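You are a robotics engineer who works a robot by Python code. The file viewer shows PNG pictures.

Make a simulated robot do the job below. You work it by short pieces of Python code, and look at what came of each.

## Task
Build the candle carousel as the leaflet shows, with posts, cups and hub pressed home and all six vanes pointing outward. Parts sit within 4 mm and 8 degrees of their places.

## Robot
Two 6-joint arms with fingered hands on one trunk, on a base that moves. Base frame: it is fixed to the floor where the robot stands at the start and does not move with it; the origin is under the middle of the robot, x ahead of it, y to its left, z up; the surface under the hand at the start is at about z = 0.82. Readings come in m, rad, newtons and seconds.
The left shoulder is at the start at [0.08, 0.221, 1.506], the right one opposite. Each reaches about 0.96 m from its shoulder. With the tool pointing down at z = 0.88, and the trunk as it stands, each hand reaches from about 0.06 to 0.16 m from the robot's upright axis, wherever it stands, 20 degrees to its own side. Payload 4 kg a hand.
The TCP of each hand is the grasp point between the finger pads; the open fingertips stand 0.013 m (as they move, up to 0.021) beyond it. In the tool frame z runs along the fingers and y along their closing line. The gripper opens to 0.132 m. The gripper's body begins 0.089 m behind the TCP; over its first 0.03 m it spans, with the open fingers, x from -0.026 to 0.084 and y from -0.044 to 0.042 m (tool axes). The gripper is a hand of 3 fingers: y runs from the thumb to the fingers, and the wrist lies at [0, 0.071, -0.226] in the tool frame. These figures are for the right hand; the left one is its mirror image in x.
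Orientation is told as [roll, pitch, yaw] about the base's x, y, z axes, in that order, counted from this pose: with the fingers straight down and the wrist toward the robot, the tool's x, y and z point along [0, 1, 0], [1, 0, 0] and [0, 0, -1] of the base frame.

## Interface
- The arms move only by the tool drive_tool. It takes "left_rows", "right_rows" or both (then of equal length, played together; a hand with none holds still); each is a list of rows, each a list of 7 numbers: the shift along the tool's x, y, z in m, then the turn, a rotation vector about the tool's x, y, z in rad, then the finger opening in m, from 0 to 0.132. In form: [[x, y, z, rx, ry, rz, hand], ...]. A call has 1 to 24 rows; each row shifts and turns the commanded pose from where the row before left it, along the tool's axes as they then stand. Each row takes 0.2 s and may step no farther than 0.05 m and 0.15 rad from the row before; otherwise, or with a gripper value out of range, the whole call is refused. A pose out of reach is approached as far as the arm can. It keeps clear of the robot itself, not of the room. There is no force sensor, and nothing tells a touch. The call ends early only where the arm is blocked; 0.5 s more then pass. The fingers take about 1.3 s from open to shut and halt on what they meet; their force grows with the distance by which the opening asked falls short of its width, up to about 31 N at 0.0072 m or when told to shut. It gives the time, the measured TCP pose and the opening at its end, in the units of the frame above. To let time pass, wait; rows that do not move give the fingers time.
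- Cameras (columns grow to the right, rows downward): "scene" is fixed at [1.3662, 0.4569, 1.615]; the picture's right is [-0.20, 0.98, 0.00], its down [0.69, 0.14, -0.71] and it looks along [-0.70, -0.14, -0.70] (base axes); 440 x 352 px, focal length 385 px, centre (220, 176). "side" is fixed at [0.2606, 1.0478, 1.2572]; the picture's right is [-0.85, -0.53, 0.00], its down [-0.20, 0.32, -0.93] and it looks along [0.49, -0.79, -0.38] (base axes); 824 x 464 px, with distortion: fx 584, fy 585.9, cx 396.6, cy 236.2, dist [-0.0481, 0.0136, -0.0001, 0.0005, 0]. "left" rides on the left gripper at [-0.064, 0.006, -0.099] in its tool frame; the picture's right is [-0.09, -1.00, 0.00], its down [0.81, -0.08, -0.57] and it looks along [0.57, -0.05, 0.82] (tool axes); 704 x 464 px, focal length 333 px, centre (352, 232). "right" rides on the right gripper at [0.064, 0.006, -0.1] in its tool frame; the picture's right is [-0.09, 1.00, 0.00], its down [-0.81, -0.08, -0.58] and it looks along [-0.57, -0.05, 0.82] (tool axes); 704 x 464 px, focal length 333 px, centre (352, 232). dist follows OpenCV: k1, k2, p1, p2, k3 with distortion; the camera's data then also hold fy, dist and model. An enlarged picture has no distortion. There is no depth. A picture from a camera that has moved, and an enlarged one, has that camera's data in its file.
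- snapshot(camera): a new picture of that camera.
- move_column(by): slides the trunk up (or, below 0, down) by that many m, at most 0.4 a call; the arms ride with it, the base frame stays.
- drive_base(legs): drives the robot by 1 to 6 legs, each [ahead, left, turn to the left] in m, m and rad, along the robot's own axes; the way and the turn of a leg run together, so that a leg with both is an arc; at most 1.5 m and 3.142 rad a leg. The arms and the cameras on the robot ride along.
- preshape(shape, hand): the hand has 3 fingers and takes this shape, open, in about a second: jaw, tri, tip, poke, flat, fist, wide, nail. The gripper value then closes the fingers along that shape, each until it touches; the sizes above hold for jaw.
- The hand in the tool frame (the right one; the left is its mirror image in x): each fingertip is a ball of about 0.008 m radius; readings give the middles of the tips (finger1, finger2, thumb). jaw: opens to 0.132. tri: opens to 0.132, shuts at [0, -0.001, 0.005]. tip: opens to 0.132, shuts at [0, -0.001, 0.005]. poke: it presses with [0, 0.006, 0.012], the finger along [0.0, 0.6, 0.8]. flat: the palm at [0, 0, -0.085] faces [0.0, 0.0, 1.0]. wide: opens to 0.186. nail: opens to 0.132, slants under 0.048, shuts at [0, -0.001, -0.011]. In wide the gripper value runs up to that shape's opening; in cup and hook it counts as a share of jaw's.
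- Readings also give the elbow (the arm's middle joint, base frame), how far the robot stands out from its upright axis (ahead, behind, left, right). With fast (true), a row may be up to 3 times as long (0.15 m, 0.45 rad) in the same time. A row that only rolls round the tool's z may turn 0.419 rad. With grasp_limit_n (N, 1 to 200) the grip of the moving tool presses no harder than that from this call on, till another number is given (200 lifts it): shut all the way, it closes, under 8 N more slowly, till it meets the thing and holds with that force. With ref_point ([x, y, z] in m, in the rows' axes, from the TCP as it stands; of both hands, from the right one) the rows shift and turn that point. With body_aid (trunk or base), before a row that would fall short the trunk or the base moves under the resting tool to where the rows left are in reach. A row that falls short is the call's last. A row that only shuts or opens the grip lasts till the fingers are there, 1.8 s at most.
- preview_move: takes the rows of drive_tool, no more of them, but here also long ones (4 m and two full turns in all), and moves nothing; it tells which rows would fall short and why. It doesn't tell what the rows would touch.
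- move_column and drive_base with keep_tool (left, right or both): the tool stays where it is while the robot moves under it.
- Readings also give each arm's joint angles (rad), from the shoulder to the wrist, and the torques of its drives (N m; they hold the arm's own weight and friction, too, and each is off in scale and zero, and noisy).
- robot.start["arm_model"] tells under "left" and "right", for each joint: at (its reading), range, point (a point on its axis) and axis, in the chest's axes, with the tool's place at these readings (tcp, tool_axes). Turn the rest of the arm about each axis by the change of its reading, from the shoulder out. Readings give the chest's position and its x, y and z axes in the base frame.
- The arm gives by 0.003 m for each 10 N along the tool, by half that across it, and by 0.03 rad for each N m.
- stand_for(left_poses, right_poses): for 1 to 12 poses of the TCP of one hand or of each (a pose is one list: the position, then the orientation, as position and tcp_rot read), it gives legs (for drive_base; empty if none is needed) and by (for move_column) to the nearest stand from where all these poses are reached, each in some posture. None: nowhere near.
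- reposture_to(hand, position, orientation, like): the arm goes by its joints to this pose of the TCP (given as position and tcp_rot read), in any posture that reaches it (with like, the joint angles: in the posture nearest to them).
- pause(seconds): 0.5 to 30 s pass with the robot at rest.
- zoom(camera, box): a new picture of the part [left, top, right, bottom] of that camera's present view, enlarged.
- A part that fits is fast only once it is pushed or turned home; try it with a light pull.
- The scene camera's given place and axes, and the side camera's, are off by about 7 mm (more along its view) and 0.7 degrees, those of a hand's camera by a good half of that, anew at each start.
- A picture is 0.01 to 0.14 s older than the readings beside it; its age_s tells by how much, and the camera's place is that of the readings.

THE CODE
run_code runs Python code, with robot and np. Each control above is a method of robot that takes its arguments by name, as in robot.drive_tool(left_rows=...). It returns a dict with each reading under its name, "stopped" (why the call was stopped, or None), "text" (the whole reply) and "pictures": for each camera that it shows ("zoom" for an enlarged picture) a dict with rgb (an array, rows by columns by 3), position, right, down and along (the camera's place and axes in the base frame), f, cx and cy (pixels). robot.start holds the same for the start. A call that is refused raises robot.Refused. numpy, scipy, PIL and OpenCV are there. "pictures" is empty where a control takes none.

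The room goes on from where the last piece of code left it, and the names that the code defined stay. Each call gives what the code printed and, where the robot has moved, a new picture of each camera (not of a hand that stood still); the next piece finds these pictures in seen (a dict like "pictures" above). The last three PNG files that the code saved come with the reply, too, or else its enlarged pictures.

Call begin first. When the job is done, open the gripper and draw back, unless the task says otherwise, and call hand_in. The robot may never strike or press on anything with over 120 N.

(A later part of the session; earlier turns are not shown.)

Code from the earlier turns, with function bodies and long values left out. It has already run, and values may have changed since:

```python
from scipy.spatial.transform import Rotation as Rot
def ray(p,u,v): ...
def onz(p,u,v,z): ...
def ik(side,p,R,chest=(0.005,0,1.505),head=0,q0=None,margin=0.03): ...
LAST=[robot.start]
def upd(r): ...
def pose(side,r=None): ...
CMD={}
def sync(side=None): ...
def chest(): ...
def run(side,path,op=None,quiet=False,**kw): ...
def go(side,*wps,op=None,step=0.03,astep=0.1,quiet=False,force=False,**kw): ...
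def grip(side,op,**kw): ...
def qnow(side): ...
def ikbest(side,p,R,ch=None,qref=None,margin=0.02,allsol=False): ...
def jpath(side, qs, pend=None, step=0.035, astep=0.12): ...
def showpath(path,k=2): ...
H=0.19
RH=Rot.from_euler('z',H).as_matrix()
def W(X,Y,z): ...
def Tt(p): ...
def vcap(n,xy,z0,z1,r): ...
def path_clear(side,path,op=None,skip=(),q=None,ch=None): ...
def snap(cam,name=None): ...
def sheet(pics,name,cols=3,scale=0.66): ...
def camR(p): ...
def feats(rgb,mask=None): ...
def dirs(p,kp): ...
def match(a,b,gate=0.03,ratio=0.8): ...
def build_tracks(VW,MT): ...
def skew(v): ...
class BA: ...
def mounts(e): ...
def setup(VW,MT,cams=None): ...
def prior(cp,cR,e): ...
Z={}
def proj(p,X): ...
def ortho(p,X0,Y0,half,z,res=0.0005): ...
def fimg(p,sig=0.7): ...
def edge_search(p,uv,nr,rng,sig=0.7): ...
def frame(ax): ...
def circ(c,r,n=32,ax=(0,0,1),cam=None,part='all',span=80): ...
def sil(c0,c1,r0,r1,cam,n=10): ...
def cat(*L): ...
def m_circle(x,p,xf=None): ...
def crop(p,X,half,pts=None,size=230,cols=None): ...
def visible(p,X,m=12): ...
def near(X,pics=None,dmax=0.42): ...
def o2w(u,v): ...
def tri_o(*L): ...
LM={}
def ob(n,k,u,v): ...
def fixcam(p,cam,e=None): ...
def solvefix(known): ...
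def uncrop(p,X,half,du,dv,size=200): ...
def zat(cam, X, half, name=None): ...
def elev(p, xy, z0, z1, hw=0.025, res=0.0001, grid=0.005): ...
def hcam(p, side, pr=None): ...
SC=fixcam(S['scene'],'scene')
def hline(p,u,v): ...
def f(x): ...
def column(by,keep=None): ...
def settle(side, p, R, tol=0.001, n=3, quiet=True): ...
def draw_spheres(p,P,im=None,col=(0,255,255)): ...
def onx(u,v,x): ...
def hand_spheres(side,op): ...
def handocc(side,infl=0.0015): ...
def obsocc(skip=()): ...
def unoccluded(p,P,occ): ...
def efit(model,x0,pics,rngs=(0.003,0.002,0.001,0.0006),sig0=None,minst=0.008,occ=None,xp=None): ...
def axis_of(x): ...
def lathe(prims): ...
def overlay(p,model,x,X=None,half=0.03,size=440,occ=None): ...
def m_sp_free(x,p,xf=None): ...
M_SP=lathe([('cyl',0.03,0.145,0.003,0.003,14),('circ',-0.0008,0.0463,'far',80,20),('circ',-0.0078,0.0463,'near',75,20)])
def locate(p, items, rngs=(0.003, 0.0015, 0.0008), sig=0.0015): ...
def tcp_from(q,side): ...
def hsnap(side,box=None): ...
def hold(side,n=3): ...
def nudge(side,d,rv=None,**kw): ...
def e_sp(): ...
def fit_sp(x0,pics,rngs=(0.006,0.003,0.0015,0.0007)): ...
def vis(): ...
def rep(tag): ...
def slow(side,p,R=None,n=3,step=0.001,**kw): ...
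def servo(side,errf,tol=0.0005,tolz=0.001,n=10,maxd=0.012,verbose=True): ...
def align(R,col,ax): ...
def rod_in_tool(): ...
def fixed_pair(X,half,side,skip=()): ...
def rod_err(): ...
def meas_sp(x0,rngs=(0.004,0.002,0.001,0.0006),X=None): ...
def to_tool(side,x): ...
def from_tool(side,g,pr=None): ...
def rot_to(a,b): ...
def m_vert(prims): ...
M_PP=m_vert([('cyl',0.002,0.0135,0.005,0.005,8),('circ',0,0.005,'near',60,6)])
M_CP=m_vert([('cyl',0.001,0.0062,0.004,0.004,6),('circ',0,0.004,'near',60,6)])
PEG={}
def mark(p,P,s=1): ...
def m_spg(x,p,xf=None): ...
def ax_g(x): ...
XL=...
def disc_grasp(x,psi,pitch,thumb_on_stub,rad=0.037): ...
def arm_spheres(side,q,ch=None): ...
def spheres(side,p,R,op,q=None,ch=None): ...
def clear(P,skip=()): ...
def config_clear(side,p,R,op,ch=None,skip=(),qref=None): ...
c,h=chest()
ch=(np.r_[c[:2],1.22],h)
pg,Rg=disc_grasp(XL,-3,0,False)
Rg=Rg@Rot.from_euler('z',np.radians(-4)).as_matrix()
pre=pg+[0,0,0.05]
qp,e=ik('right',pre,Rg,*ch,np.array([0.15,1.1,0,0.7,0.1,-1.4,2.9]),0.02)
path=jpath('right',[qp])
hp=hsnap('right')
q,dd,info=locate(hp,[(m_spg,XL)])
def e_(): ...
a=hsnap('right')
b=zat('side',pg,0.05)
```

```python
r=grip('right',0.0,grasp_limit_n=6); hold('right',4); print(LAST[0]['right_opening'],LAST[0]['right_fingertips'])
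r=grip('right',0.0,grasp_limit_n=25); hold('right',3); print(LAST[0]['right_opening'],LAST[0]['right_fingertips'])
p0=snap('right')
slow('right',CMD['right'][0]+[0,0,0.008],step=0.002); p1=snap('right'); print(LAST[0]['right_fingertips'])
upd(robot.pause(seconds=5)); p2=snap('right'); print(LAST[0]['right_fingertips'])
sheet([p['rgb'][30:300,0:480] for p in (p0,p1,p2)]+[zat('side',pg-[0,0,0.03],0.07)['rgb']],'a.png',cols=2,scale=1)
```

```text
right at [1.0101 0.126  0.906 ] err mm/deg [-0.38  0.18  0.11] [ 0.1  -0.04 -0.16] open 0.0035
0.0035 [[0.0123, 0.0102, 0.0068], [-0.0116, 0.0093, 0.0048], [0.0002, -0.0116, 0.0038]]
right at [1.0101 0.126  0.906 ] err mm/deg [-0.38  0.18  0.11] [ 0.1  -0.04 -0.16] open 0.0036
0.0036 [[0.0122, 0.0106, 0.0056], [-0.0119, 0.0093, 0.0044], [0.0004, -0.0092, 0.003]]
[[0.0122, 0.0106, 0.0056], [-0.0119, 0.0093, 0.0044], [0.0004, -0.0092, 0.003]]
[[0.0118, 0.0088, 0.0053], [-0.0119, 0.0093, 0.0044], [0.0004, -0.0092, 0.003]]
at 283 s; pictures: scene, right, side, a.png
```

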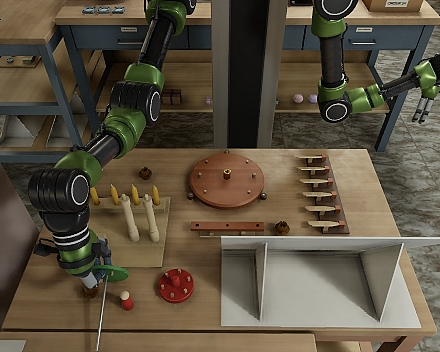

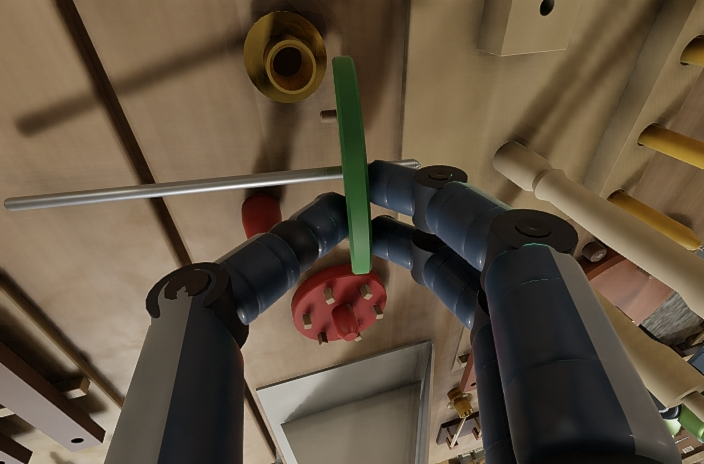

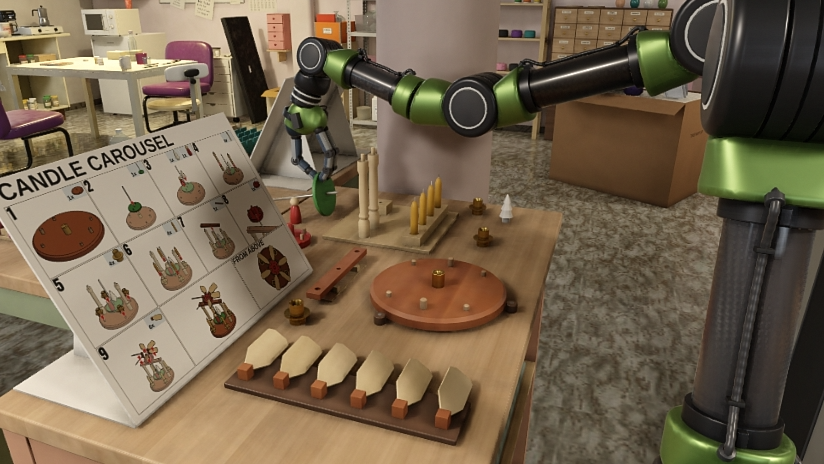

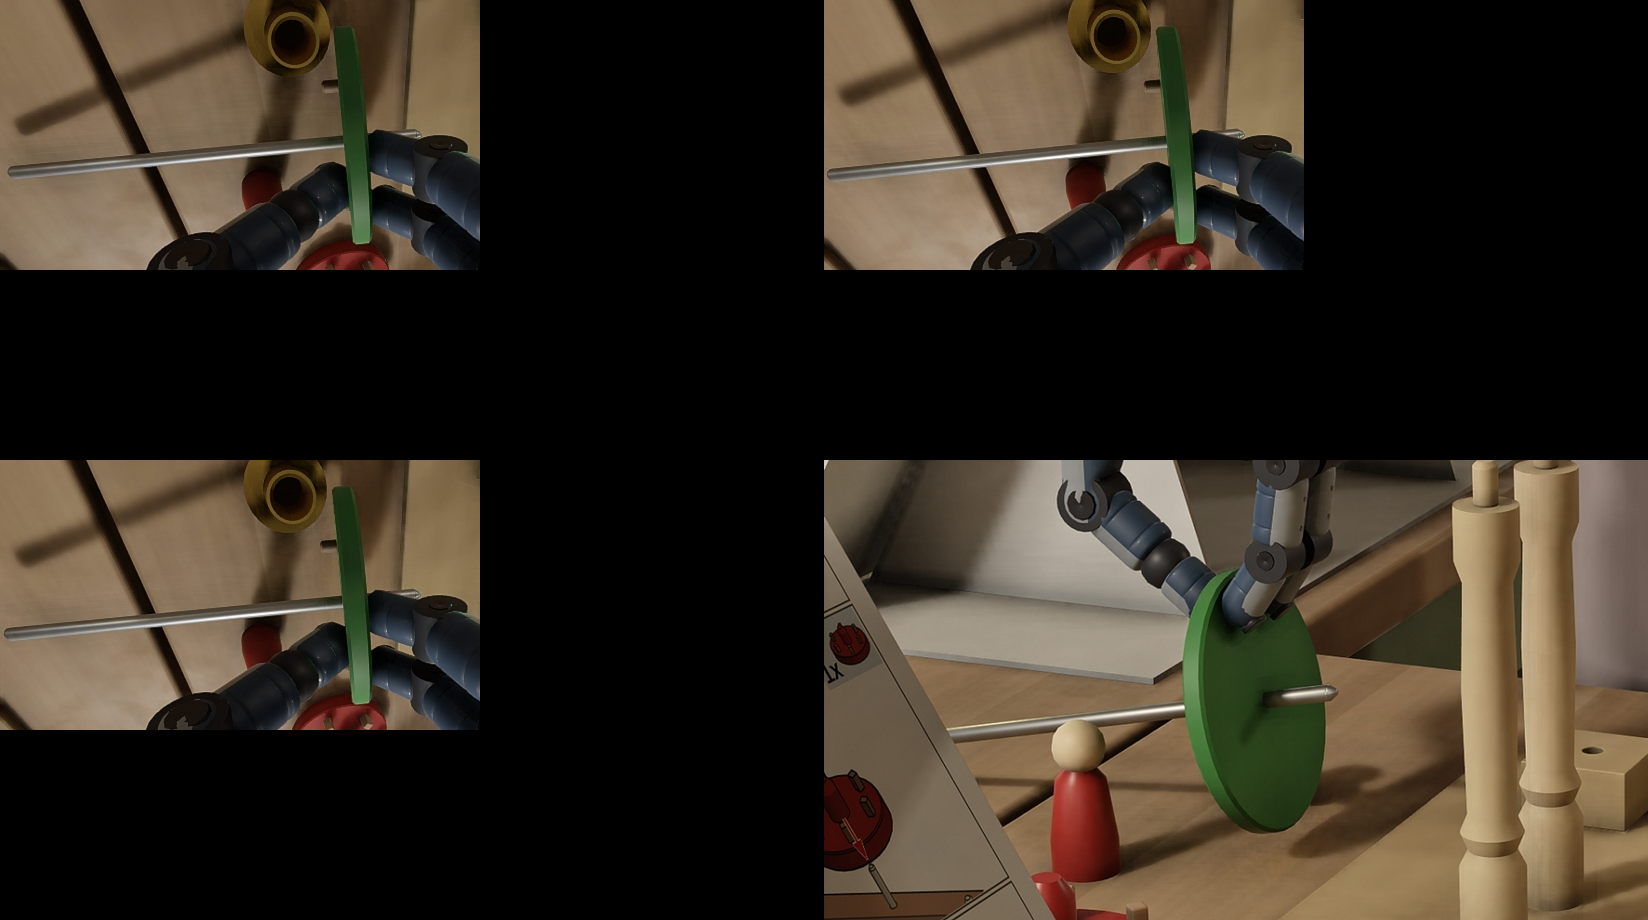

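```python
column(0.06)
def g_to_tool(side,x,pr=None):
    P,R=pr or pose(side); return R.T@(x[:3]-P),R.T@ax_g(x)
def g_from_tool(side,g,pr=None):
    P,R=pr or pose(side); a=R@g[1]; return np.r_[P+R@g[0],np.arctan2(a[1],a[0]),np.arcsin(a[2])]
G=g_to_tool('right',XL,(pg,Rg)); print(G)
G=(np.array([0,-0.0065,0.0405]),np.array([0,-np.cos(0.11),-np.sin(0.11)]))
x0=g_from_tool('right',G); hp=hsnap('right'); zs=fixed_pair(x0[:3]+ax_g(x0)*0.04,0.09,'right')
x,info=efit(m_spg,x0,[hp]+zs,(0.008,0.004,0.002,0.001),sig0=[0.01]*3+[0.1]*2); print(info); G=g_to_tool('right',x); print(G,np.degrees(np.arcsin(G[1][2])))
sheet([overlay(z_,m_spg,x,x[:3]+ax_g(x)*0.04,0.1,600) for z_ in [hp]+zs],'a.png',scale=1)
```

```text
chest [0.1983, 0.2983, 1.2779] [-0.533, 0.307]
(array([ 0.0003, -0.0047,  0.0415]), array([ 0.0698, -0.9976, -0.    ]))
{'n': [46, 61, 41], 'inl': [0.67, 0.57, 0.37], 'sd': array([0.06, 0.07, 0.08, 0.74, 0.86])}
(array([ 0.0022, -0.0063,  0.0402]), array([ 0.0042, -0.9974, -0.0714])) -4.095587686408593
at 285 s; pictures: scene, right, left, side, a.png
```

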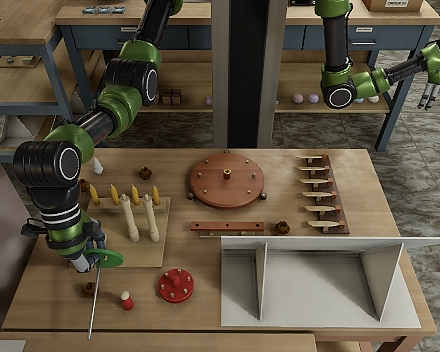

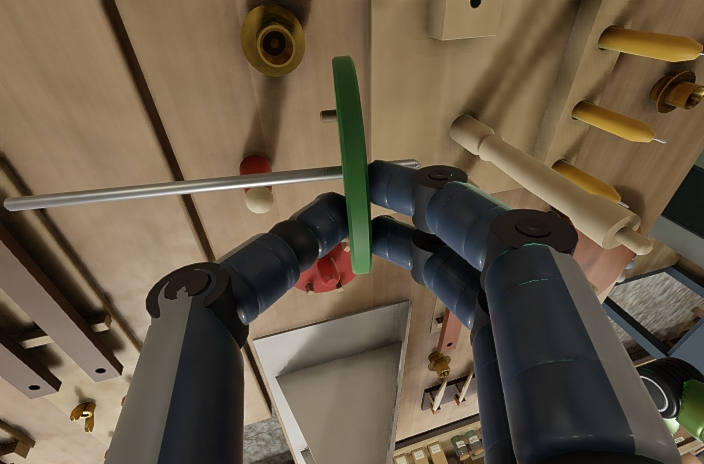

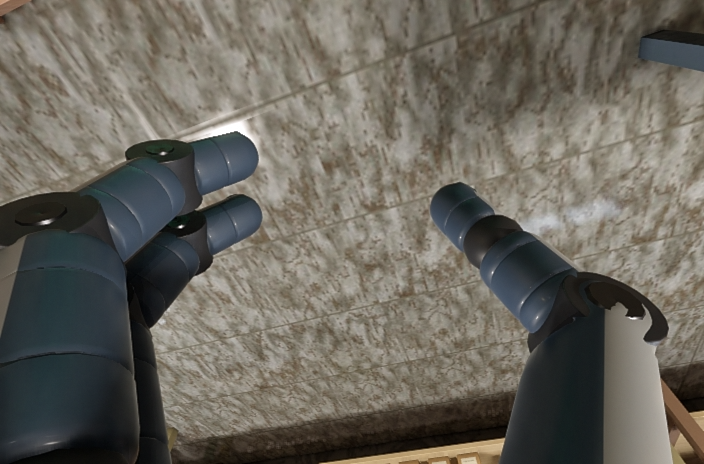

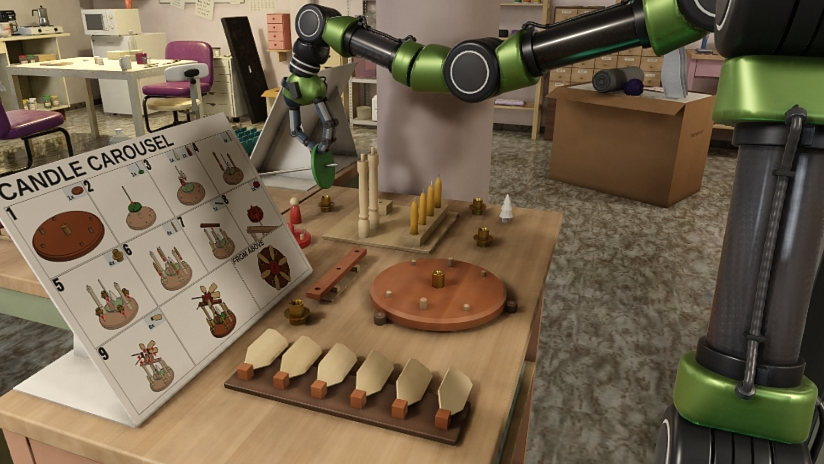

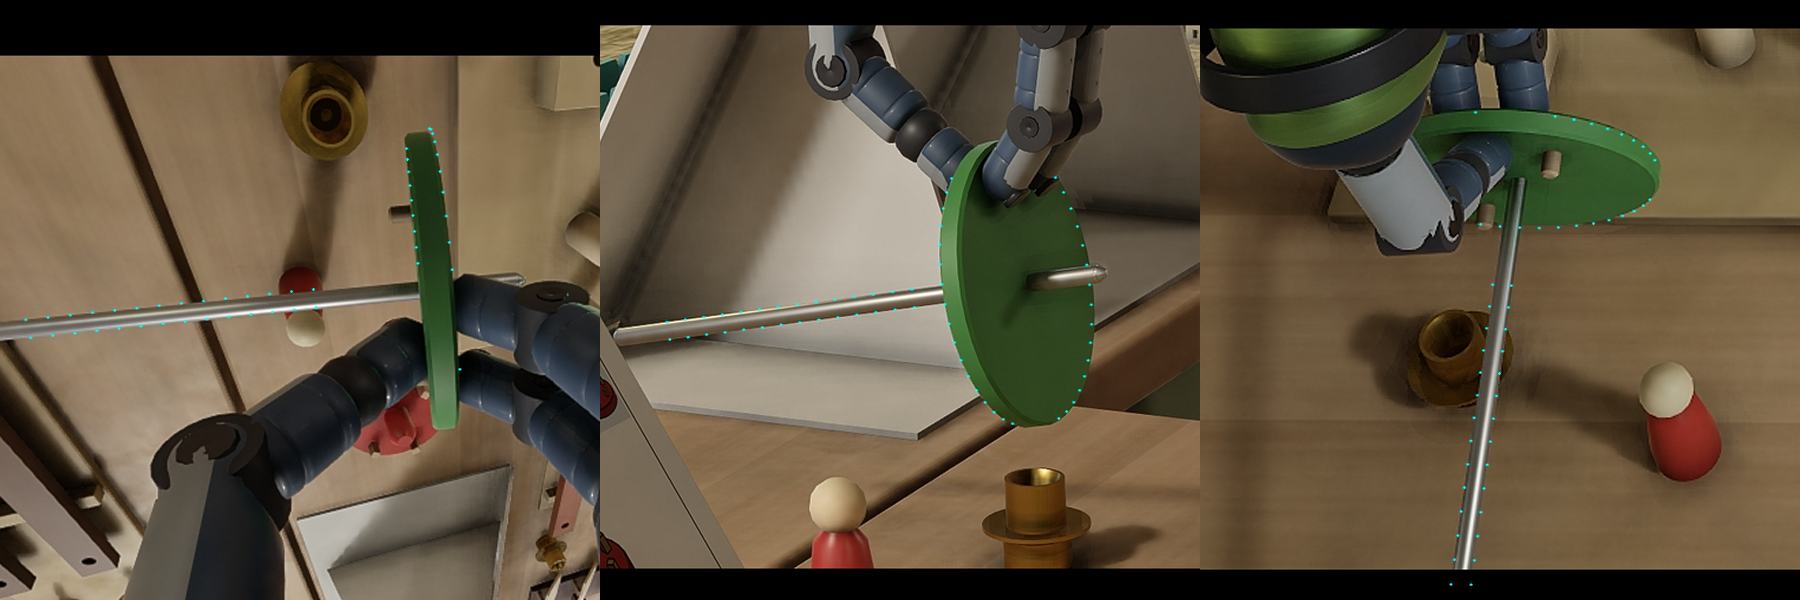

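```python
def sp_pose(alpha,ztop,G):
    # hand pose that stands the held spindle upright over the bush; alpha: approach direction
    f=RH@np.array([np.cos(np.radians(alpha)),np.sin(np.radians(alpha)),0]); up=np.array([0,0,1.])
    a=G[1]; zt=np.array([0,0,1.])-a*a[2]; zt/=np.linalg.norm(zt)
    R=np.c_[up,f,np.cross(up,f)]@np.c_[a,zt,np.cross(a,zt)].T
    return np.r_[PEG['bush'][:2],ztop]-R@G[0],R
for n in ('pL','pR'): vcap('peg'+n,PEG[n],0.84,0.858,0.005)
for n in ('cFL','cFR','cNL','cNR'): vcap('peg'+n,PEG[n],0.84,0.85,0.004)
for X in (-0.7,-0.8):
  for Y in (0.06,-0.05):
    for cz in (1.25,1.4):
      for al in (-20,0,20):
        p,R=sp_pose(al,0.892,G); ch=(W(X,Y,cz),H)
        sols=ikbest('right',p,R,ch,np.array([0,0,0,1.5,0,0.8,2.6]),allsol=True)
        for q in sols:
            res=clear(spheres('right',p,R,0.006,q,ch)); k=sorted(res,key=res.get)[:3]
            print(X,Y,cz,al,q.round(2),[(n,round(float(res[n]),3)) for n in k])
```

```text
-0.7 0.06 1.25 -20 [-0.59  0.21  0.    1.31  0.82  1.11  2.02] [('base', 0.003), ('pegcNL', 0.007), ('bush', 0.023)]
-0.7 0.06 1.25 -20 [-0.59  0.21  0.    1.3  -2.32 -1.11 -1.12] [('base', 0.003), ('pegcNL', 0.007), ('bush', 0.023)]
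-0.7 0.06 1.25 0 [-0.42  0.04  0.    1.52  0.5   0.75  2.51] [('base', 0.003), ('bush', 0.023), ('table', 0.025)]
-0.7 0.06 1.25 0 [-0.42  0.04  0.    1.51 -2.64 -0.75 -0.64] [('base', 0.003), ('bush', 0.023), ('table', 0.025)]
-0.7 0.06 1.25 20 [-0.17  0.    0.    1.55 -0.24  0.66 -2.85] [('base', 0.003), ('pegcNR', 0.013), ('bush', 0.023)]
-0.7 0.06 1.4 0 [-0.42  0.22  0.    0.8   0.35  1.23  2.76] [('base', 0.003), ('bush', 0.023), ('table', 0.025)]
-0.7 0.06 1.4 0 [-0.42  0.22  0.    0.8  -2.79 -1.23 -0.38] [('base', 0.003), ('bush', 0.023), ('table', 0.025)]
-0.7 0.06 1.4 20 [-0.17  0.18  0.    0.86 -0.16  1.16 -2.98] [('base', 0.003), ('pegcNR', 0.013), ('bush', 0.023)]
-0.7 -0.05 1.25 -20 [-0.76  0.43  0.    0.98  0.85  1.3   1.98] [('base', 0.003), ('pegcNL', 0.007), ('bush', 0.023)]
-0.7 -0.05 1.25 -20 [-0.76  0.43  0.    0.98 -2.29 -1.3  -1.16] [('base', 0.003), ('pegcNL', 0.007), ('bush', 0.023)]
-0.7 -0.05 1.25 0 [-0.64  0.19  0.    1.32  0.66  0.9   2.28] [('base', 0.003), ('bush', 0.023), ('table', 0.025)]
-0.7 -0.05 1.25 0 [-0.64  0.19  0.    1.32 -2.48 -0.9  -0.86] [('base', 0.003), ('bush', 0.023), ('table', 0.025)]
-0.8 0.06 1.25 -20 [-0.48  0.49  0.    0.87  0.72  1.14  2.21] [('base', 0.003), ('pegcNL', 0.007), ('bush', 0.023)]
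-0.8 0.06 1.25 -20 [-0.49  0.5   0.    0.87 -2.42 -1.14 -0.93] [('base', 0.003), ('pegcNL', 0.007), ('bush', 0.023)]
-0.8 0.06 1.25 0 [-0.33  0.31  0.    1.16  0.38  0.79  2.66] [('base', 0.003), ('bush', 0.023), ('table', 0.025)]
-0.8 0.06 1.25 0 [-0.33  0.31  0.    1.16 -2.76 -0.79 -0.48] [('base', 0.003), ('bush', 0.023), ('table', 0.025)]
-0.8 0.06 1.25 20 [-0.14  0.29  0.    1.19 -0.26  0.74 -2.83] [('base', 0.003), ('pegcNR', 0.013), ('bush', 0.023)]
-0.8 -0.05 1.25 0 [-0.53  0.47  0.    0.92  0.53  0.95  2.48] [('base', 0.003), ('bush', 0.023), ('table', 0.025)]
-0.8 -0.05 1.25 0 [-0.53  0.47  0.    0.91 -2.62 -0.95 -0.66] [('base', 0.003), ('bush', 0.023), ('table', 0.025)]
at 285 s; pictures: none, as the robot has not moved
```

```python
print('bench foot',Tt(onz(SC,381,151,0)),Tt(onz(SC,101,146,0)),'cart',Tt(onz(SC,60,108,0.5)),Tt(onz(SC,97,148,0)))
column(0.17)
p=snap('right'); print(LAST[0]['right_fingertips'],LAST[0]['stands out'],LAST[0]['right_position'])
```

```text
bench foot [-1.0618  0.9608  0.    ] [-1.0747 -0.8125  0.    ] cart [-0.7869 -0.8345  0.5   ] [-1.0551 -0.8333  0.    ]
chest [0.1971, 0.2999, 1.4504] [-0.703, 0.137]
[[0.0118, 0.0088, 0.0053], [-0.0119, 0.0093, 0.0044], [-0.0001, -0.0101, 0.0034]] [0.852, 0.29, 0.682, 0.42] [1.011, 0.1254, 1.1438]
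at 287 s; pictures: scene, right, left, side
```

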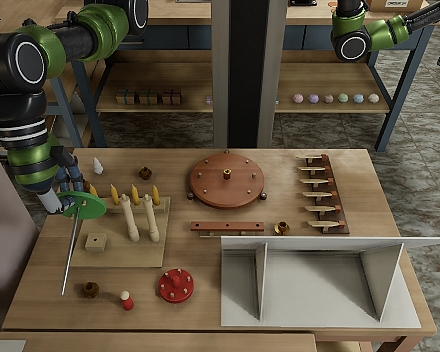

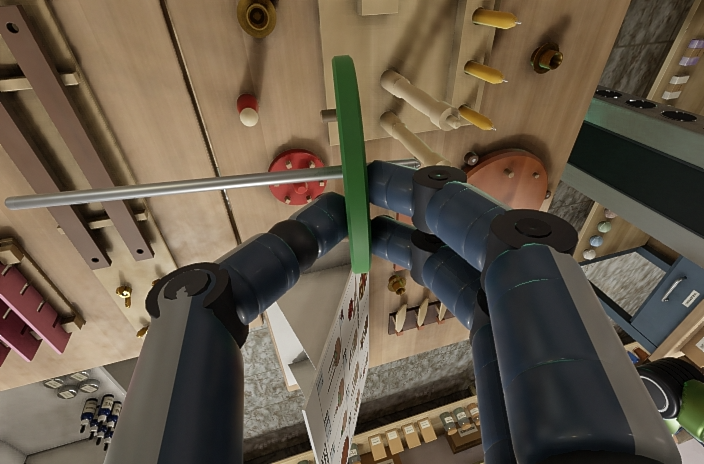

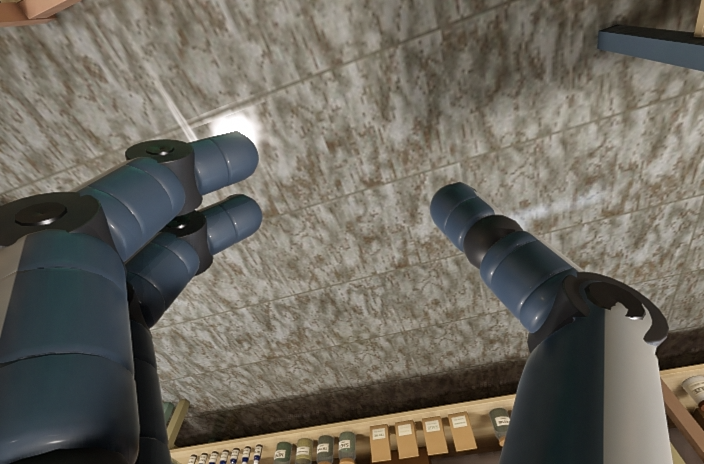

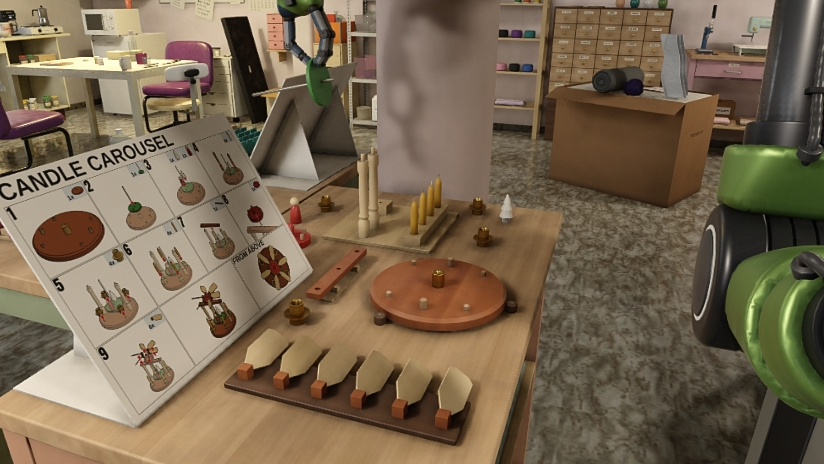

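```python
r=upd(robot.drive_base(legs=[[-0.235,0.0,0.0]])); sync(); print(Tt(chest()[0]),chest()[1],r['stopped'],r['right_fingertips'])
c,h=chest(); ch=(np.r_[c[:2],1.27],h)
for al in (-8,0):
    p,R=sp_pose(al,0.892,G); print(al,config_clear('right',p,R,0.006,ch,qref=np.array([-0.4,0,0,1.5,0.5,0.8,2.5])))
p,R=sp_pose(-5,0.93,G); qi=ikbest('right',p,R,ch,np.array([-0.4,0,0,1.5,0.5,0.8,2.5])); print(qi,qnow('right'))
path=jpath('right',[qi],step=0.02,astep=0.07)
for p_,R_ in path[::3]+[path[-1]]:
    o=p_+R_@G[0]; a=R_@G[1]; print(Tt(p_).round(3),'disc',Tt(o).round(3),'rod end',Tt(o+a*0.152).round(3))
print(path_clear('right',path))
```

```text
[-0.6495  0.058   1.4515] 0.1961599998675077 None [[0.0118, 0.0088, 0.0053], [-0.0119, 0.0093, 0.0044], [-0.0001, -0.0101, 0.0034]]
-8 (array([-0.56, -0.02,  0.  ,  1.52,  0.7 ,  0.95,  2.22]), [('base', 0.003), ('pegcNL', 0.023), ('bush', 0.023)])
0 (array([-0.47, -0.08,  0.  ,  1.58,  0.53,  0.82,  2.46]), [('base', 0.003), ('bush', 0.023), ('table', 0.025)])
[-0.5303 -0.0576  0.      1.673   0.7061  0.8142  2.2113] [ 0.176  1.107  0.     0.764  0.157 -1.471  2.95 ]
[ 0.125 -0.253  1.136] disc [ 0.121 -0.253  1.096] rod end [ 0.271 -0.241  1.07 ]
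[ 0.144 -0.227  1.115] disc [ 0.145 -0.227  1.074] rod end [ 0.295 -0.206  1.065]
[ 0.161 -0.199  1.097] disc [ 0.166 -0.199  1.056] rod end [ 0.316 -0.171  1.063]
[ 0.175 -0.171  1.082] disc [ 0.184 -0.17   1.042] rod end [ 0.331 -0.136  1.064]
[ 0.186 -0.143  1.07 ] disc [ 0.199 -0.142  1.031] rod end [ 0.341 -0.102  1.069]
[ 0.193 -0.116  1.06 ] disc [ 0.211 -0.113  1.024] rod end [ 0.346 -0.069  1.076]
[ 0.197 -0.089  1.054] disc [ 0.218 -0.086  1.019] rod end [ 0.347 -0.039  1.086]
[ 0.196 -0.048  1.049] disc [ 0.223 -0.044  1.018] rod end [0.337 0.005 1.107]
[ 0.183 -0.007  1.051] disc [ 0.215 -0.002  1.026] rod end [0.309 0.046 1.136]
[0.157 0.023 1.059] disc [0.193 0.028 1.04 ] rod end [0.266 0.07  1.167]
[0.121 0.039 1.071] disc [0.159 0.043 1.059] rod end [0.211 0.076 1.198]
[0.075 0.04  1.084] disc [0.116 0.042 1.079] rod end [0.148 0.064 1.225]
[0.023 0.027 1.097] disc [0.064 0.026 1.097] rod end [0.079 0.037 1.248]
[-0.005  0.016  1.103] disc [0.036 0.012 1.105] rod end [0.043 0.018 1.256]
[-0.034  0.001  1.108] disc [ 0.006 -0.004  1.112] rod end [ 0.006 -0.004  1.263]
[-0.034  0.001  1.108] disc [ 0.006 -0.004  1.112] rod end [ 0.006 -0.004  1.263]
((0.0653, 'post1', 13), np.float64(3.240435327717421e-08))
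at 290 s; pictures: scene, right, left, side
```

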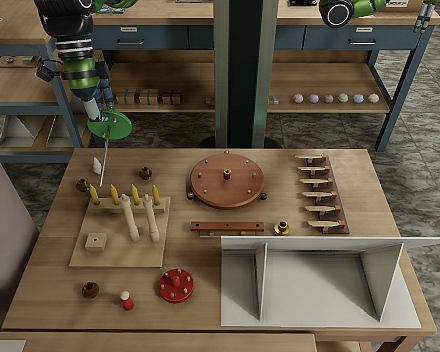

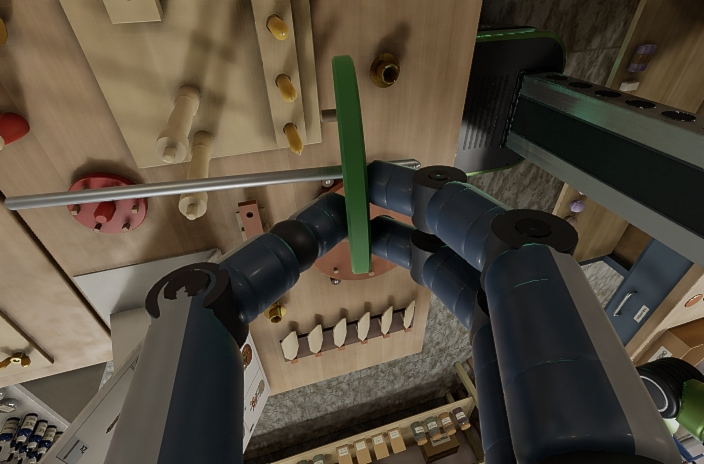

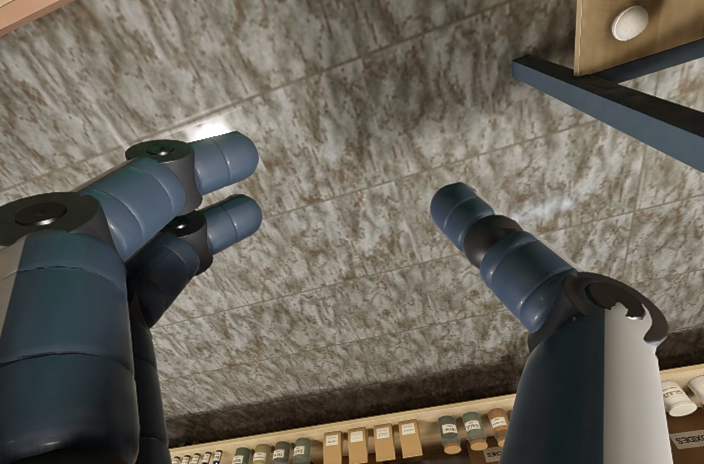

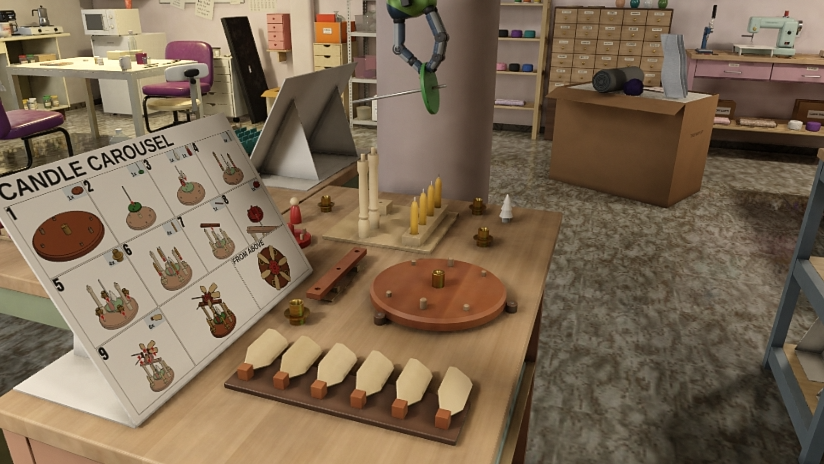

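```python
HELD={'left':None,'right':None}
def spheres(side,p,R,op,q=None,ch=None,held=True):
    L=hand_spheres(side,op)
    if held and HELD[side] is not None: L=np.r_[L,HELD[side]]
    P=np.c_[L[:,:3]@R.T+p,L[:,3]]
    return P if q is None else np.r_[P,arm_spheres(side,q,ch)]
def handocc(side,infl=0.0015):
    P=spheres(side,*pose(side),LAST[0][side+'_opening'],qnow(side),held=False); P[:,3]+=infl; return P
def sp_spheres(G):
    return np.array([[*(G[0]+G[1]*h),0.0035] for h in np.arange(-0.033,0.153,0.005)]+[[*c,0.005] for c in circ(G[0]-G[1]*0.004,0.042,30,G[1])[0]])
HELD['right']=sp_spheres(G)
qm=np.array([-0.15,0.35,0,1.85,0.5,-1.1,2.6])
path=jpath('right',[qm,qi],step=0.02,astep=0.07)
for p_,R_ in path[::4]+[path[-1]]:
    o=p_+R_@G[0]; a=R_@G[1]; print(Tt(p_).round(3),'disc',Tt(o).round(3),'rod end',Tt(o+a*0.152).round(3))
b,w=path_clear('right',path); print(b,w,len(path))
if b[0]>0.05:
    for i in range(0,len(path),12):
        r=run('right',path[i:i+12]); print(qnow('right'),r['right_fingertips'])
```

```text
[ 0.122 -0.249  1.137] disc [ 0.118 -0.248  1.096] rod end [ 0.268 -0.234  1.071]
[ 0.129 -0.184  1.111] disc [ 0.132 -0.182  1.071] rod end [ 0.28  -0.145  1.073]
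[ 0.113 -0.109  1.098] disc [ 0.125 -0.105  1.059] rod end [ 0.26  -0.044  1.093]
[ 0.081 -0.052  1.101] disc [ 0.099 -0.045  1.065] rod end [0.217 0.03  1.123]
[ 0.039 -0.005  1.115] disc [0.061 0.005 1.083] rod end [0.16  0.09  1.161]
[0.047 0.037 1.119] disc [0.076 0.05  1.093] rod end [0.156 0.124 1.199]
[0.053 0.062 1.122] disc [0.087 0.075 1.105] rod end [0.148 0.13  1.233]
[0.043 0.065 1.124] disc [0.081 0.074 1.115] rod end [0.122 0.11  1.257]
[0.017 0.046 1.121] disc [0.057 0.05  1.118] rod end [0.079 0.066 1.268]
[-0.025  0.009  1.111] disc [0.015 0.005 1.113] rod end [0.018 0.007 1.265]
[-0.034  0.001  1.108] disc [ 0.006 -0.004  1.112] rod end [ 0.006 -0.004  1.263]
(0.066, 'post1', 6) 2.2679884467557956e-08 38
right at [0.7206 0.2734 1.0974] err mm/deg [-1.07 -0.88 -1.92] [-0.18 -0.09  0.16] open 0.004
[-0.056  0.564  0.     1.543  0.405 -1.204  2.695] [[0.0118, 0.0088, 0.0053], [-0.0119, 0.0093, 0.0044], [-0.0001, -0.0101, 0.0034]]
right at [0.6589 0.388  1.1206] err mm/deg [-3.14  0.21 -0.72] [-0.19  0.01  0.19] open 0.004
[-0.271  0.213  0.     1.812  0.564 -0.503  2.48 ] [[0.0121, 0.0094, 0.0039], [-0.0119, 0.008, 0.0046], [0.0006, -0.0104, 0.0044]]
right at [0.6009 0.3365 1.1145] err mm/deg [-3.43 -1.32  0.56] [-0.13 -0.15  0.26] open 0.004
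[-0.501 -0.035  0.     1.709  0.689  0.651  2.238] [[0.0121, 0.0094, 0.0039], [-0.0121, 0.0083, 0.0038], [0.0006, -0.0104, 0.0044]]
right at [0.585  0.3143 1.1086] err mm/deg [-2.32 -1.56  0.49] [-0.13  0.16  0.22] open 0.004
[-0.529 -0.072  0.     1.698  0.707  0.805  2.21 ] [[0.0121, 0.0094, 0.0039], [-0.0121, 0.0083, 0.0038], [0.0006, -0.0104, 0.0044]]
at 301 s; pictures: scene, right, side
```

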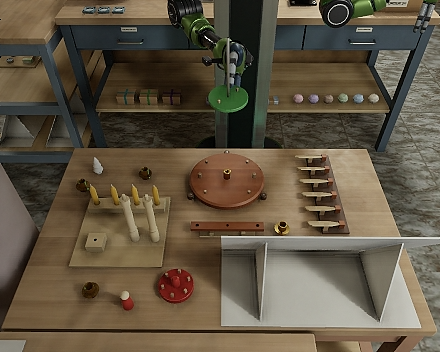

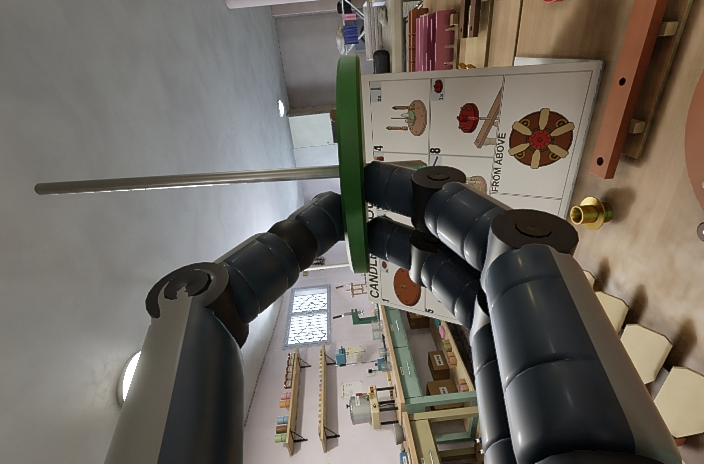

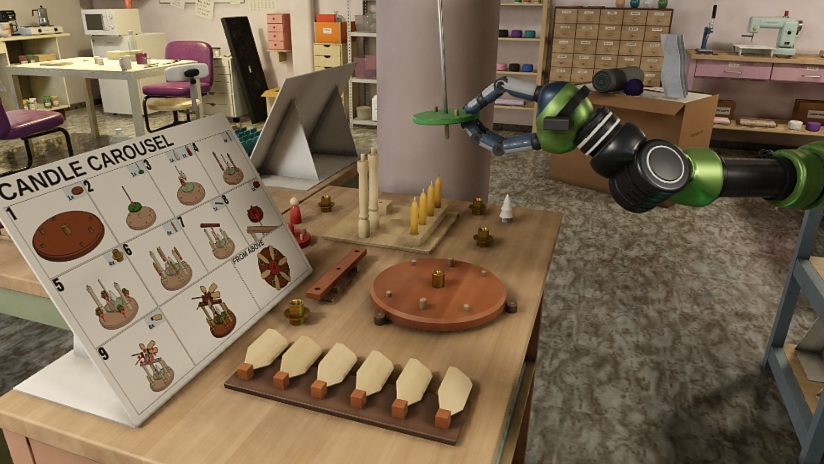

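```python
column(-0.17)
G2=to_tool('right',np.r_[g_from_tool('right',G)[:3],0,0]); 
zs=fixed_pair(from_tool('right',G2)[:3]+[0,0,0.045],0.11,'right',('bush','peg'))
x,info=fit_sp(from_tool('right',G2),zs,(0.012,0.006,0.003,0.0015,0.0007)); print(Tt(x[:3]),RH.T@axis_of(x),info); G2=to_tool('right',x); print(G2)
hp=hsnap('right'); zk=zat('side',pose('right')[0]-RH@[0.02,0,0.03],0.06)
sheet([overlay(z_,M_SP,x,x[:3]+[0,0,0.04],0.1,600) for z_ in zs],'a.png',scale=1,cols=2)
sheet([draw_spheres(zk,spheres('right',*pose('right'),0.004,held=False)[:32]),zk],'b.png',scale=1,cols=2)
```

```text
chest [-0.031, 0.2561, 1.2796] [-0.533, 0.307]
[ 0.0014 -0.0042  0.9389] [ 0.0623 -0.0177  0.9979] {'n': [37, 47], 'inl': [0.54, 0.89], 'sd': array([0.11, 0.09, 0.09, 1.25, 0.93])}
(array([ 0.0017, -0.0028,  0.0392]), array([ 0.0184, -0.9998, -0.0109]))
at 304 s; pictures: scene, right, left, side, a.png, b.png
```

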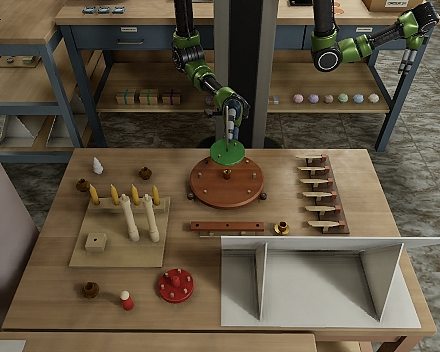

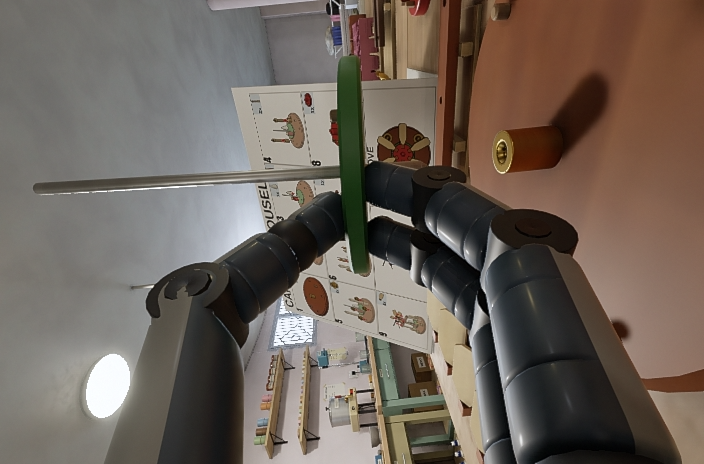

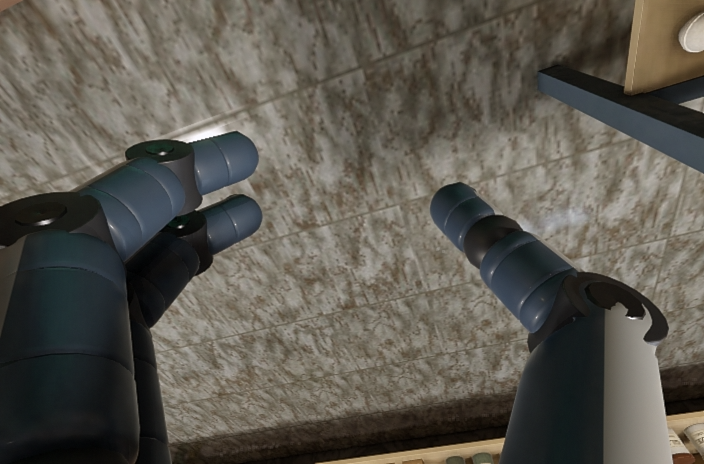

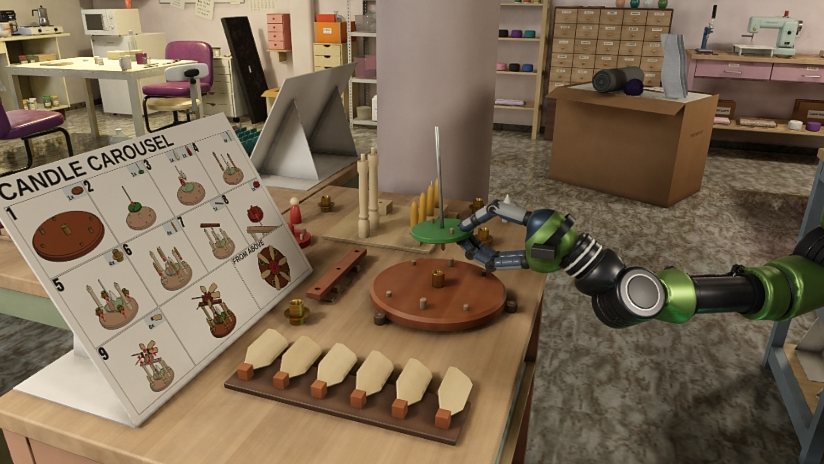

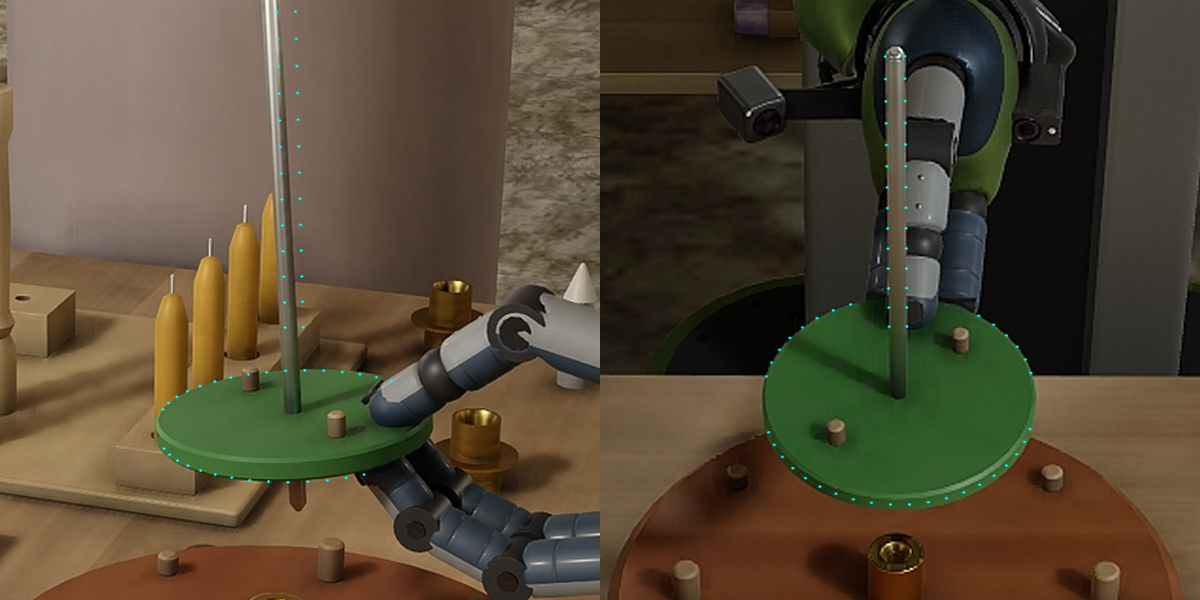

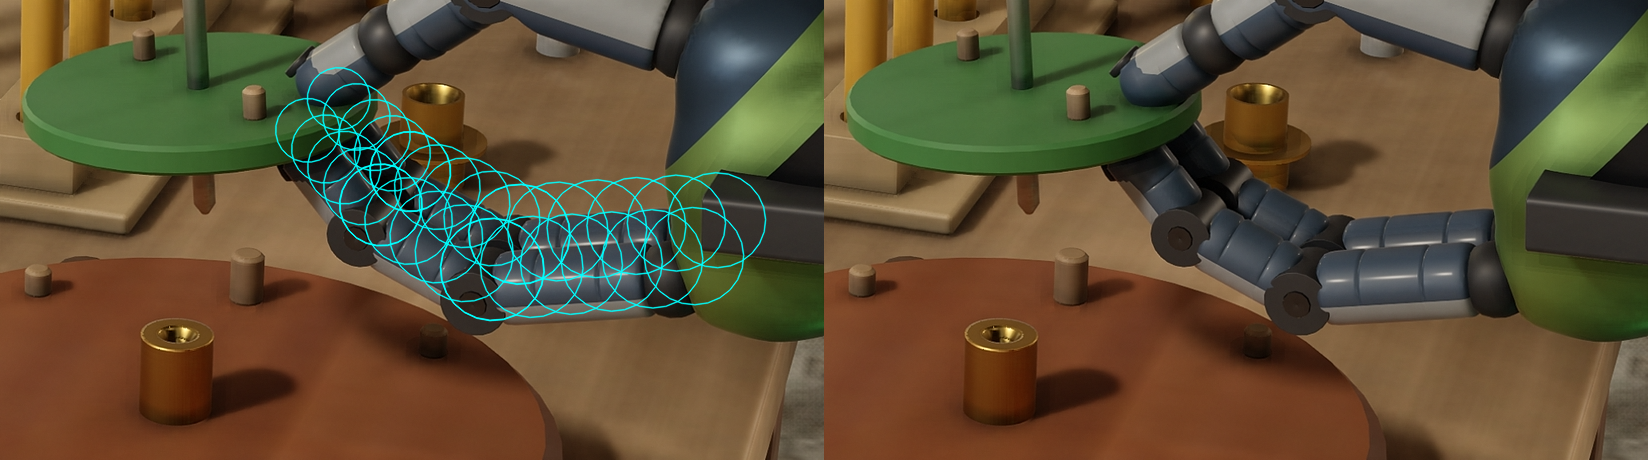

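```python
def hand_spheres(side,op):
    m=1 if side=='right' else -1; L=[]
    O=[-0.013,0.041,0.089,0.132]; I=lambda v:np.interp(op,O,v)
    def seg(a,b,r0,r1,n):
        for s in np.linspace(0,1,n): L.append([*(np.array(a)*(1-s)+np.array(b)*s),r0*(1-s)+r1*s])
    yt=op/2+0.0075
    pip=(I([.0325,.0473,.0553,.0544]),I([-.0432,-.0476,-.0515,-.0517])); dip=(I([.0173,.0403,.0587,.0672]),I([-.0142,-.0151,-.0179,-.0195])); th=(I([.0367,.053,.0596,.0562]),I([-.0405,-.0457,-.0495,-.0492]))
    for x in (0.012,-0.012):
        seg([x,yt,0.005],[x,*dip],0.0082,0.0105,5); seg([x,*dip],[x,*pip],0.0105,0.012,5); seg([x,*pip],[x,0.026,-0.095],0.012,0.012,6)
    seg([0,-yt-0.0015,0.004],[0,-th[0],th[1]],0.0082,0.013,9); seg([0,-th[0],th[1]],[0,-0.028,-0.095],0.014,0.012,6)
    for y in (-0.016,0,0.014): L.append([0,y,-0.115,0.03]); L.append([0,y,-0.135,0.032])
    L.append([m*0.07,0.006,-0.111,0.02]); L.append([m*0.045,0.004,-0.115,0.012]); L.append([m*0.055,0.004,-0.135,0.008])
    for z in (-0.112,-0.132):
        for y in (-0.012,0.004): L.append([-m*0.034,y,z,0.012])
    seg([0,0.008,-0.153],[0,0.068,-0.226],0.036,0.05,5)
    return np.array(L)
def op_eff(side):
    t=np.array(LAST[0][side+'_fingertips']); return (t[0,1]+t[1,1])/2-t[2,1]-0.0165
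def handocc(side,infl=0.0015):
    P=spheres(side,*pose(side),op_eff(side),qnow(side),held=False); P[:,3]+=infl; return P
def score(model,x,pics,occ=None,rng=0.0005):
    s=0
    for p in pics:
        P,T=model(x,p); uv=proj(p,P); t=proj(p,P+1e-4*T)-uv; t/=np.linalg.norm(t,axis=1,keepdims=True)+1e-12
        sc_=p['f']/((P-p['position'])@p['along']).mean()
        off,st=edge_search(p,uv,np.c_[-t[:,1],t[:,0]],max(1.5,rng*sc_)); ok=unoccluded(p,P,p.get('occ',occ))
        s+=(np.minimum(st/0.03,1)*np.exp(-0.5*(off/max(0.7,0.0003*sc_))**2)*ok).sum()
    return s
def mfit(model,x0,pics,spread,sig0,n=6,rngs=(0.003,0.0015,0.0007),seed=0):
    rs=np.random.RandomState(seed); best=None
    for k in range(n):
        try: x,info=efit(model,np.array(x0)+(k>0)*rs.randn(len(x0))*spread,pics,rngs,sig0,xp=x0)
        except Exception: continue
        s=score(model,x,pics)
        if best is None or s>best[0]: best=(s,x,info)
    return best[1],dict(best[2],score=round(best[0],1))
x,info=mfit(M_SP,x,zs,np.array([.001]*3+[.02]*2),[0.01]*3+[0.1]*2,n=8); print(Tt(x[:3]),RH.T@axis_of(x),info); G2=to_tool('right',x); print(G2)
P,R=pose('right'); o,d=ray(zk,470,301); X=o+d*((P-R[:,0]*0.0225-o)@R[:,0])/(d@R[:,0]); print('PIP',R.T@(X-P),X[2]-x[2],30/zk['f']*np.linalg.norm(X-o))
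sheet([overlay(z_,M_SP,x,x[:3]+[0,0,0.04],0.1,600) for z_ in zs+[hp]],'a.png',scale=1,cols=3)
```

```text
[ 0.0028 -0.0045  0.9388] [ 0.0879 -0.014   0.996 ] {'n': [51, 62], 'inl': [0.88, 0.77], 'sd': array([0.08, 0.1 , 0.07, 0.92, 1.04]), 'score': np.float64(94.9)}
(array([ 0.0019, -0.0028,  0.0406]), array([ 0.0126, -0.9998,  0.0143]))
PIP [-0.0225  0.0386 -0.041 ] -0.03533420769804263 0.007691494016337372
at 304 s; pictures: a.png
```

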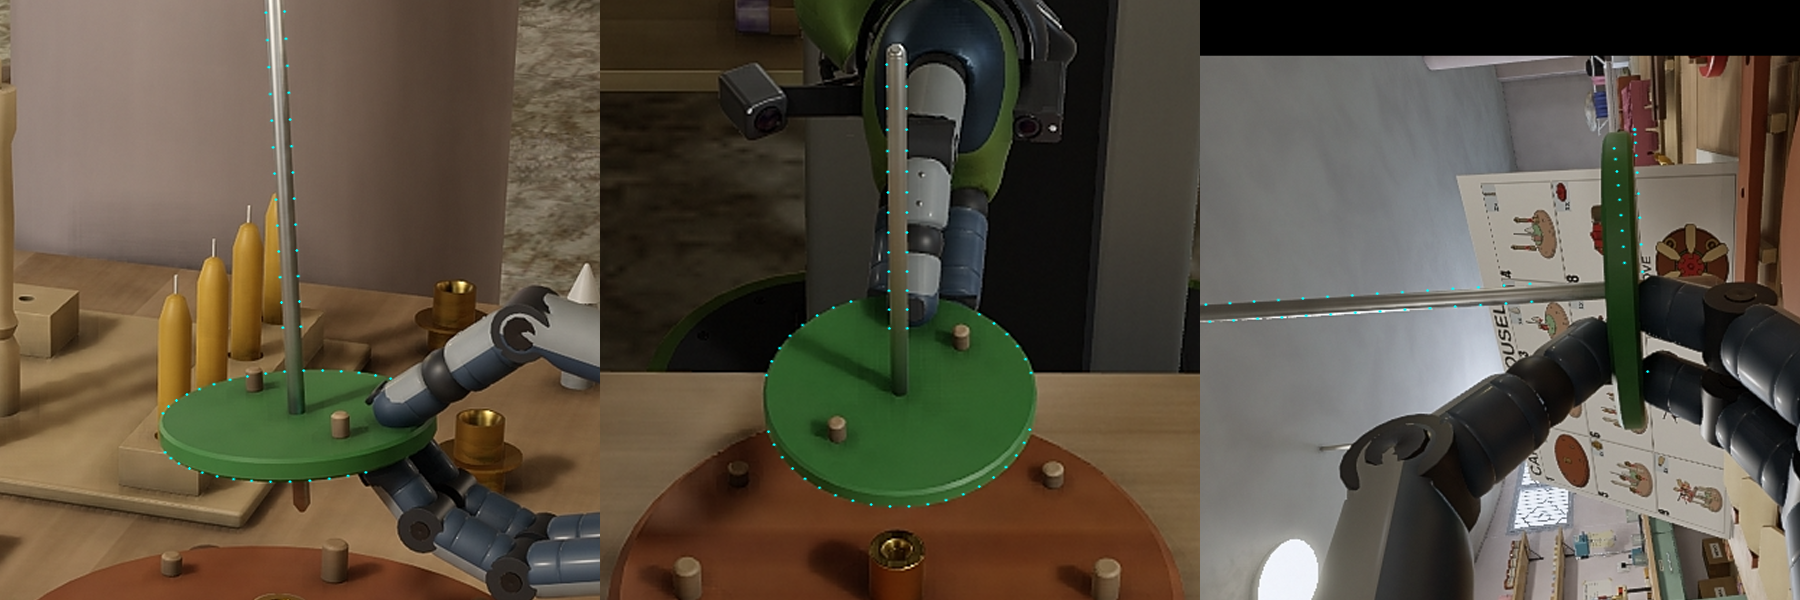

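```python
HELD['right']=sp_spheres(G2)
fdir=RH@np.array([np.cos(np.radians(-5)),np.sin(np.radians(-5)),0])
adir=np.array([0,0,1.])*np.cos(np.radians(3))+fdir*np.sin(np.radians(3))
mouth=np.r_[PEG['bush'][:2],0.861]
def meas_held_sp(n=3):
    global G2,XH,ZS
    x0=from_tool('right',G2); ZS=fixed_pair(x0[:3]+[0,0,0.05],0.105,'right',('bush','peg'))
    XH,info=mfit(M_SP,x0,ZS,np.array([.0007]*3+[.006]*2),[0.004]*3+[0.03]*2,n=n,rngs=(0.002,0.001,0.0006)); G2=to_tool('right',XH)
    print('   spindle',Tt(XH[:3]),(RH.T@axis_of(XH)).round(3),info['inl'],info['score']); return XH
Q=rot_to(axis_of(x),adir); tgt=mouth+adir*(0.036+0.009)
P,R=pose('right'); newP=tgt+Q@(P-x[:3])
go('right',(CMD['right'][0]+newP-P+adir*0.006,Q@CMD['right'][1]),step=0.003,astep=0.015)
slow('right',CMD['right'][0]-adir*0.006)
def e_():
    x=meas_held_sp(); return (x[:3]-axis_of(x)*0.036)-(mouth+adir*0.009)
print(servo('right',e_,tol=0.0005,tolz=0.0015,n=6))
a=zat('side',mouth+[0,0,0.012],0.035); b=hsnap('right',[330,90,560,240]); sheet([a,b],'a.png',cols=2,scale=1)
```

```text
right at [0.59   0.3154 0.9101] err mm/deg [ 0.12 -0.27 -0.59] [ 0.18 -0.    0.17] open 0.0043
   spindle [ 0.0096 -0.0048  0.9056] [ 0.047 -0.007  0.999] [0.93, 0.86] 103.4
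  servo 0 [ 1.26 -0.07 -0.34]
   spindle [ 0.0073 -0.0041  0.9056] [ 0.047 -0.009  0.999] [0.85, 0.91] 103.2
  servo 1 [-1.03  0.66 -0.31]
   spindle [ 0.0081 -0.0048  0.9059] [ 0.047 -0.008  0.999] [0.86, 0.85] 102.5
  servo 2 [-0.28 -0.06 -0.  ]
True
at 310 s; pictures: scene, right, side, a.png
```

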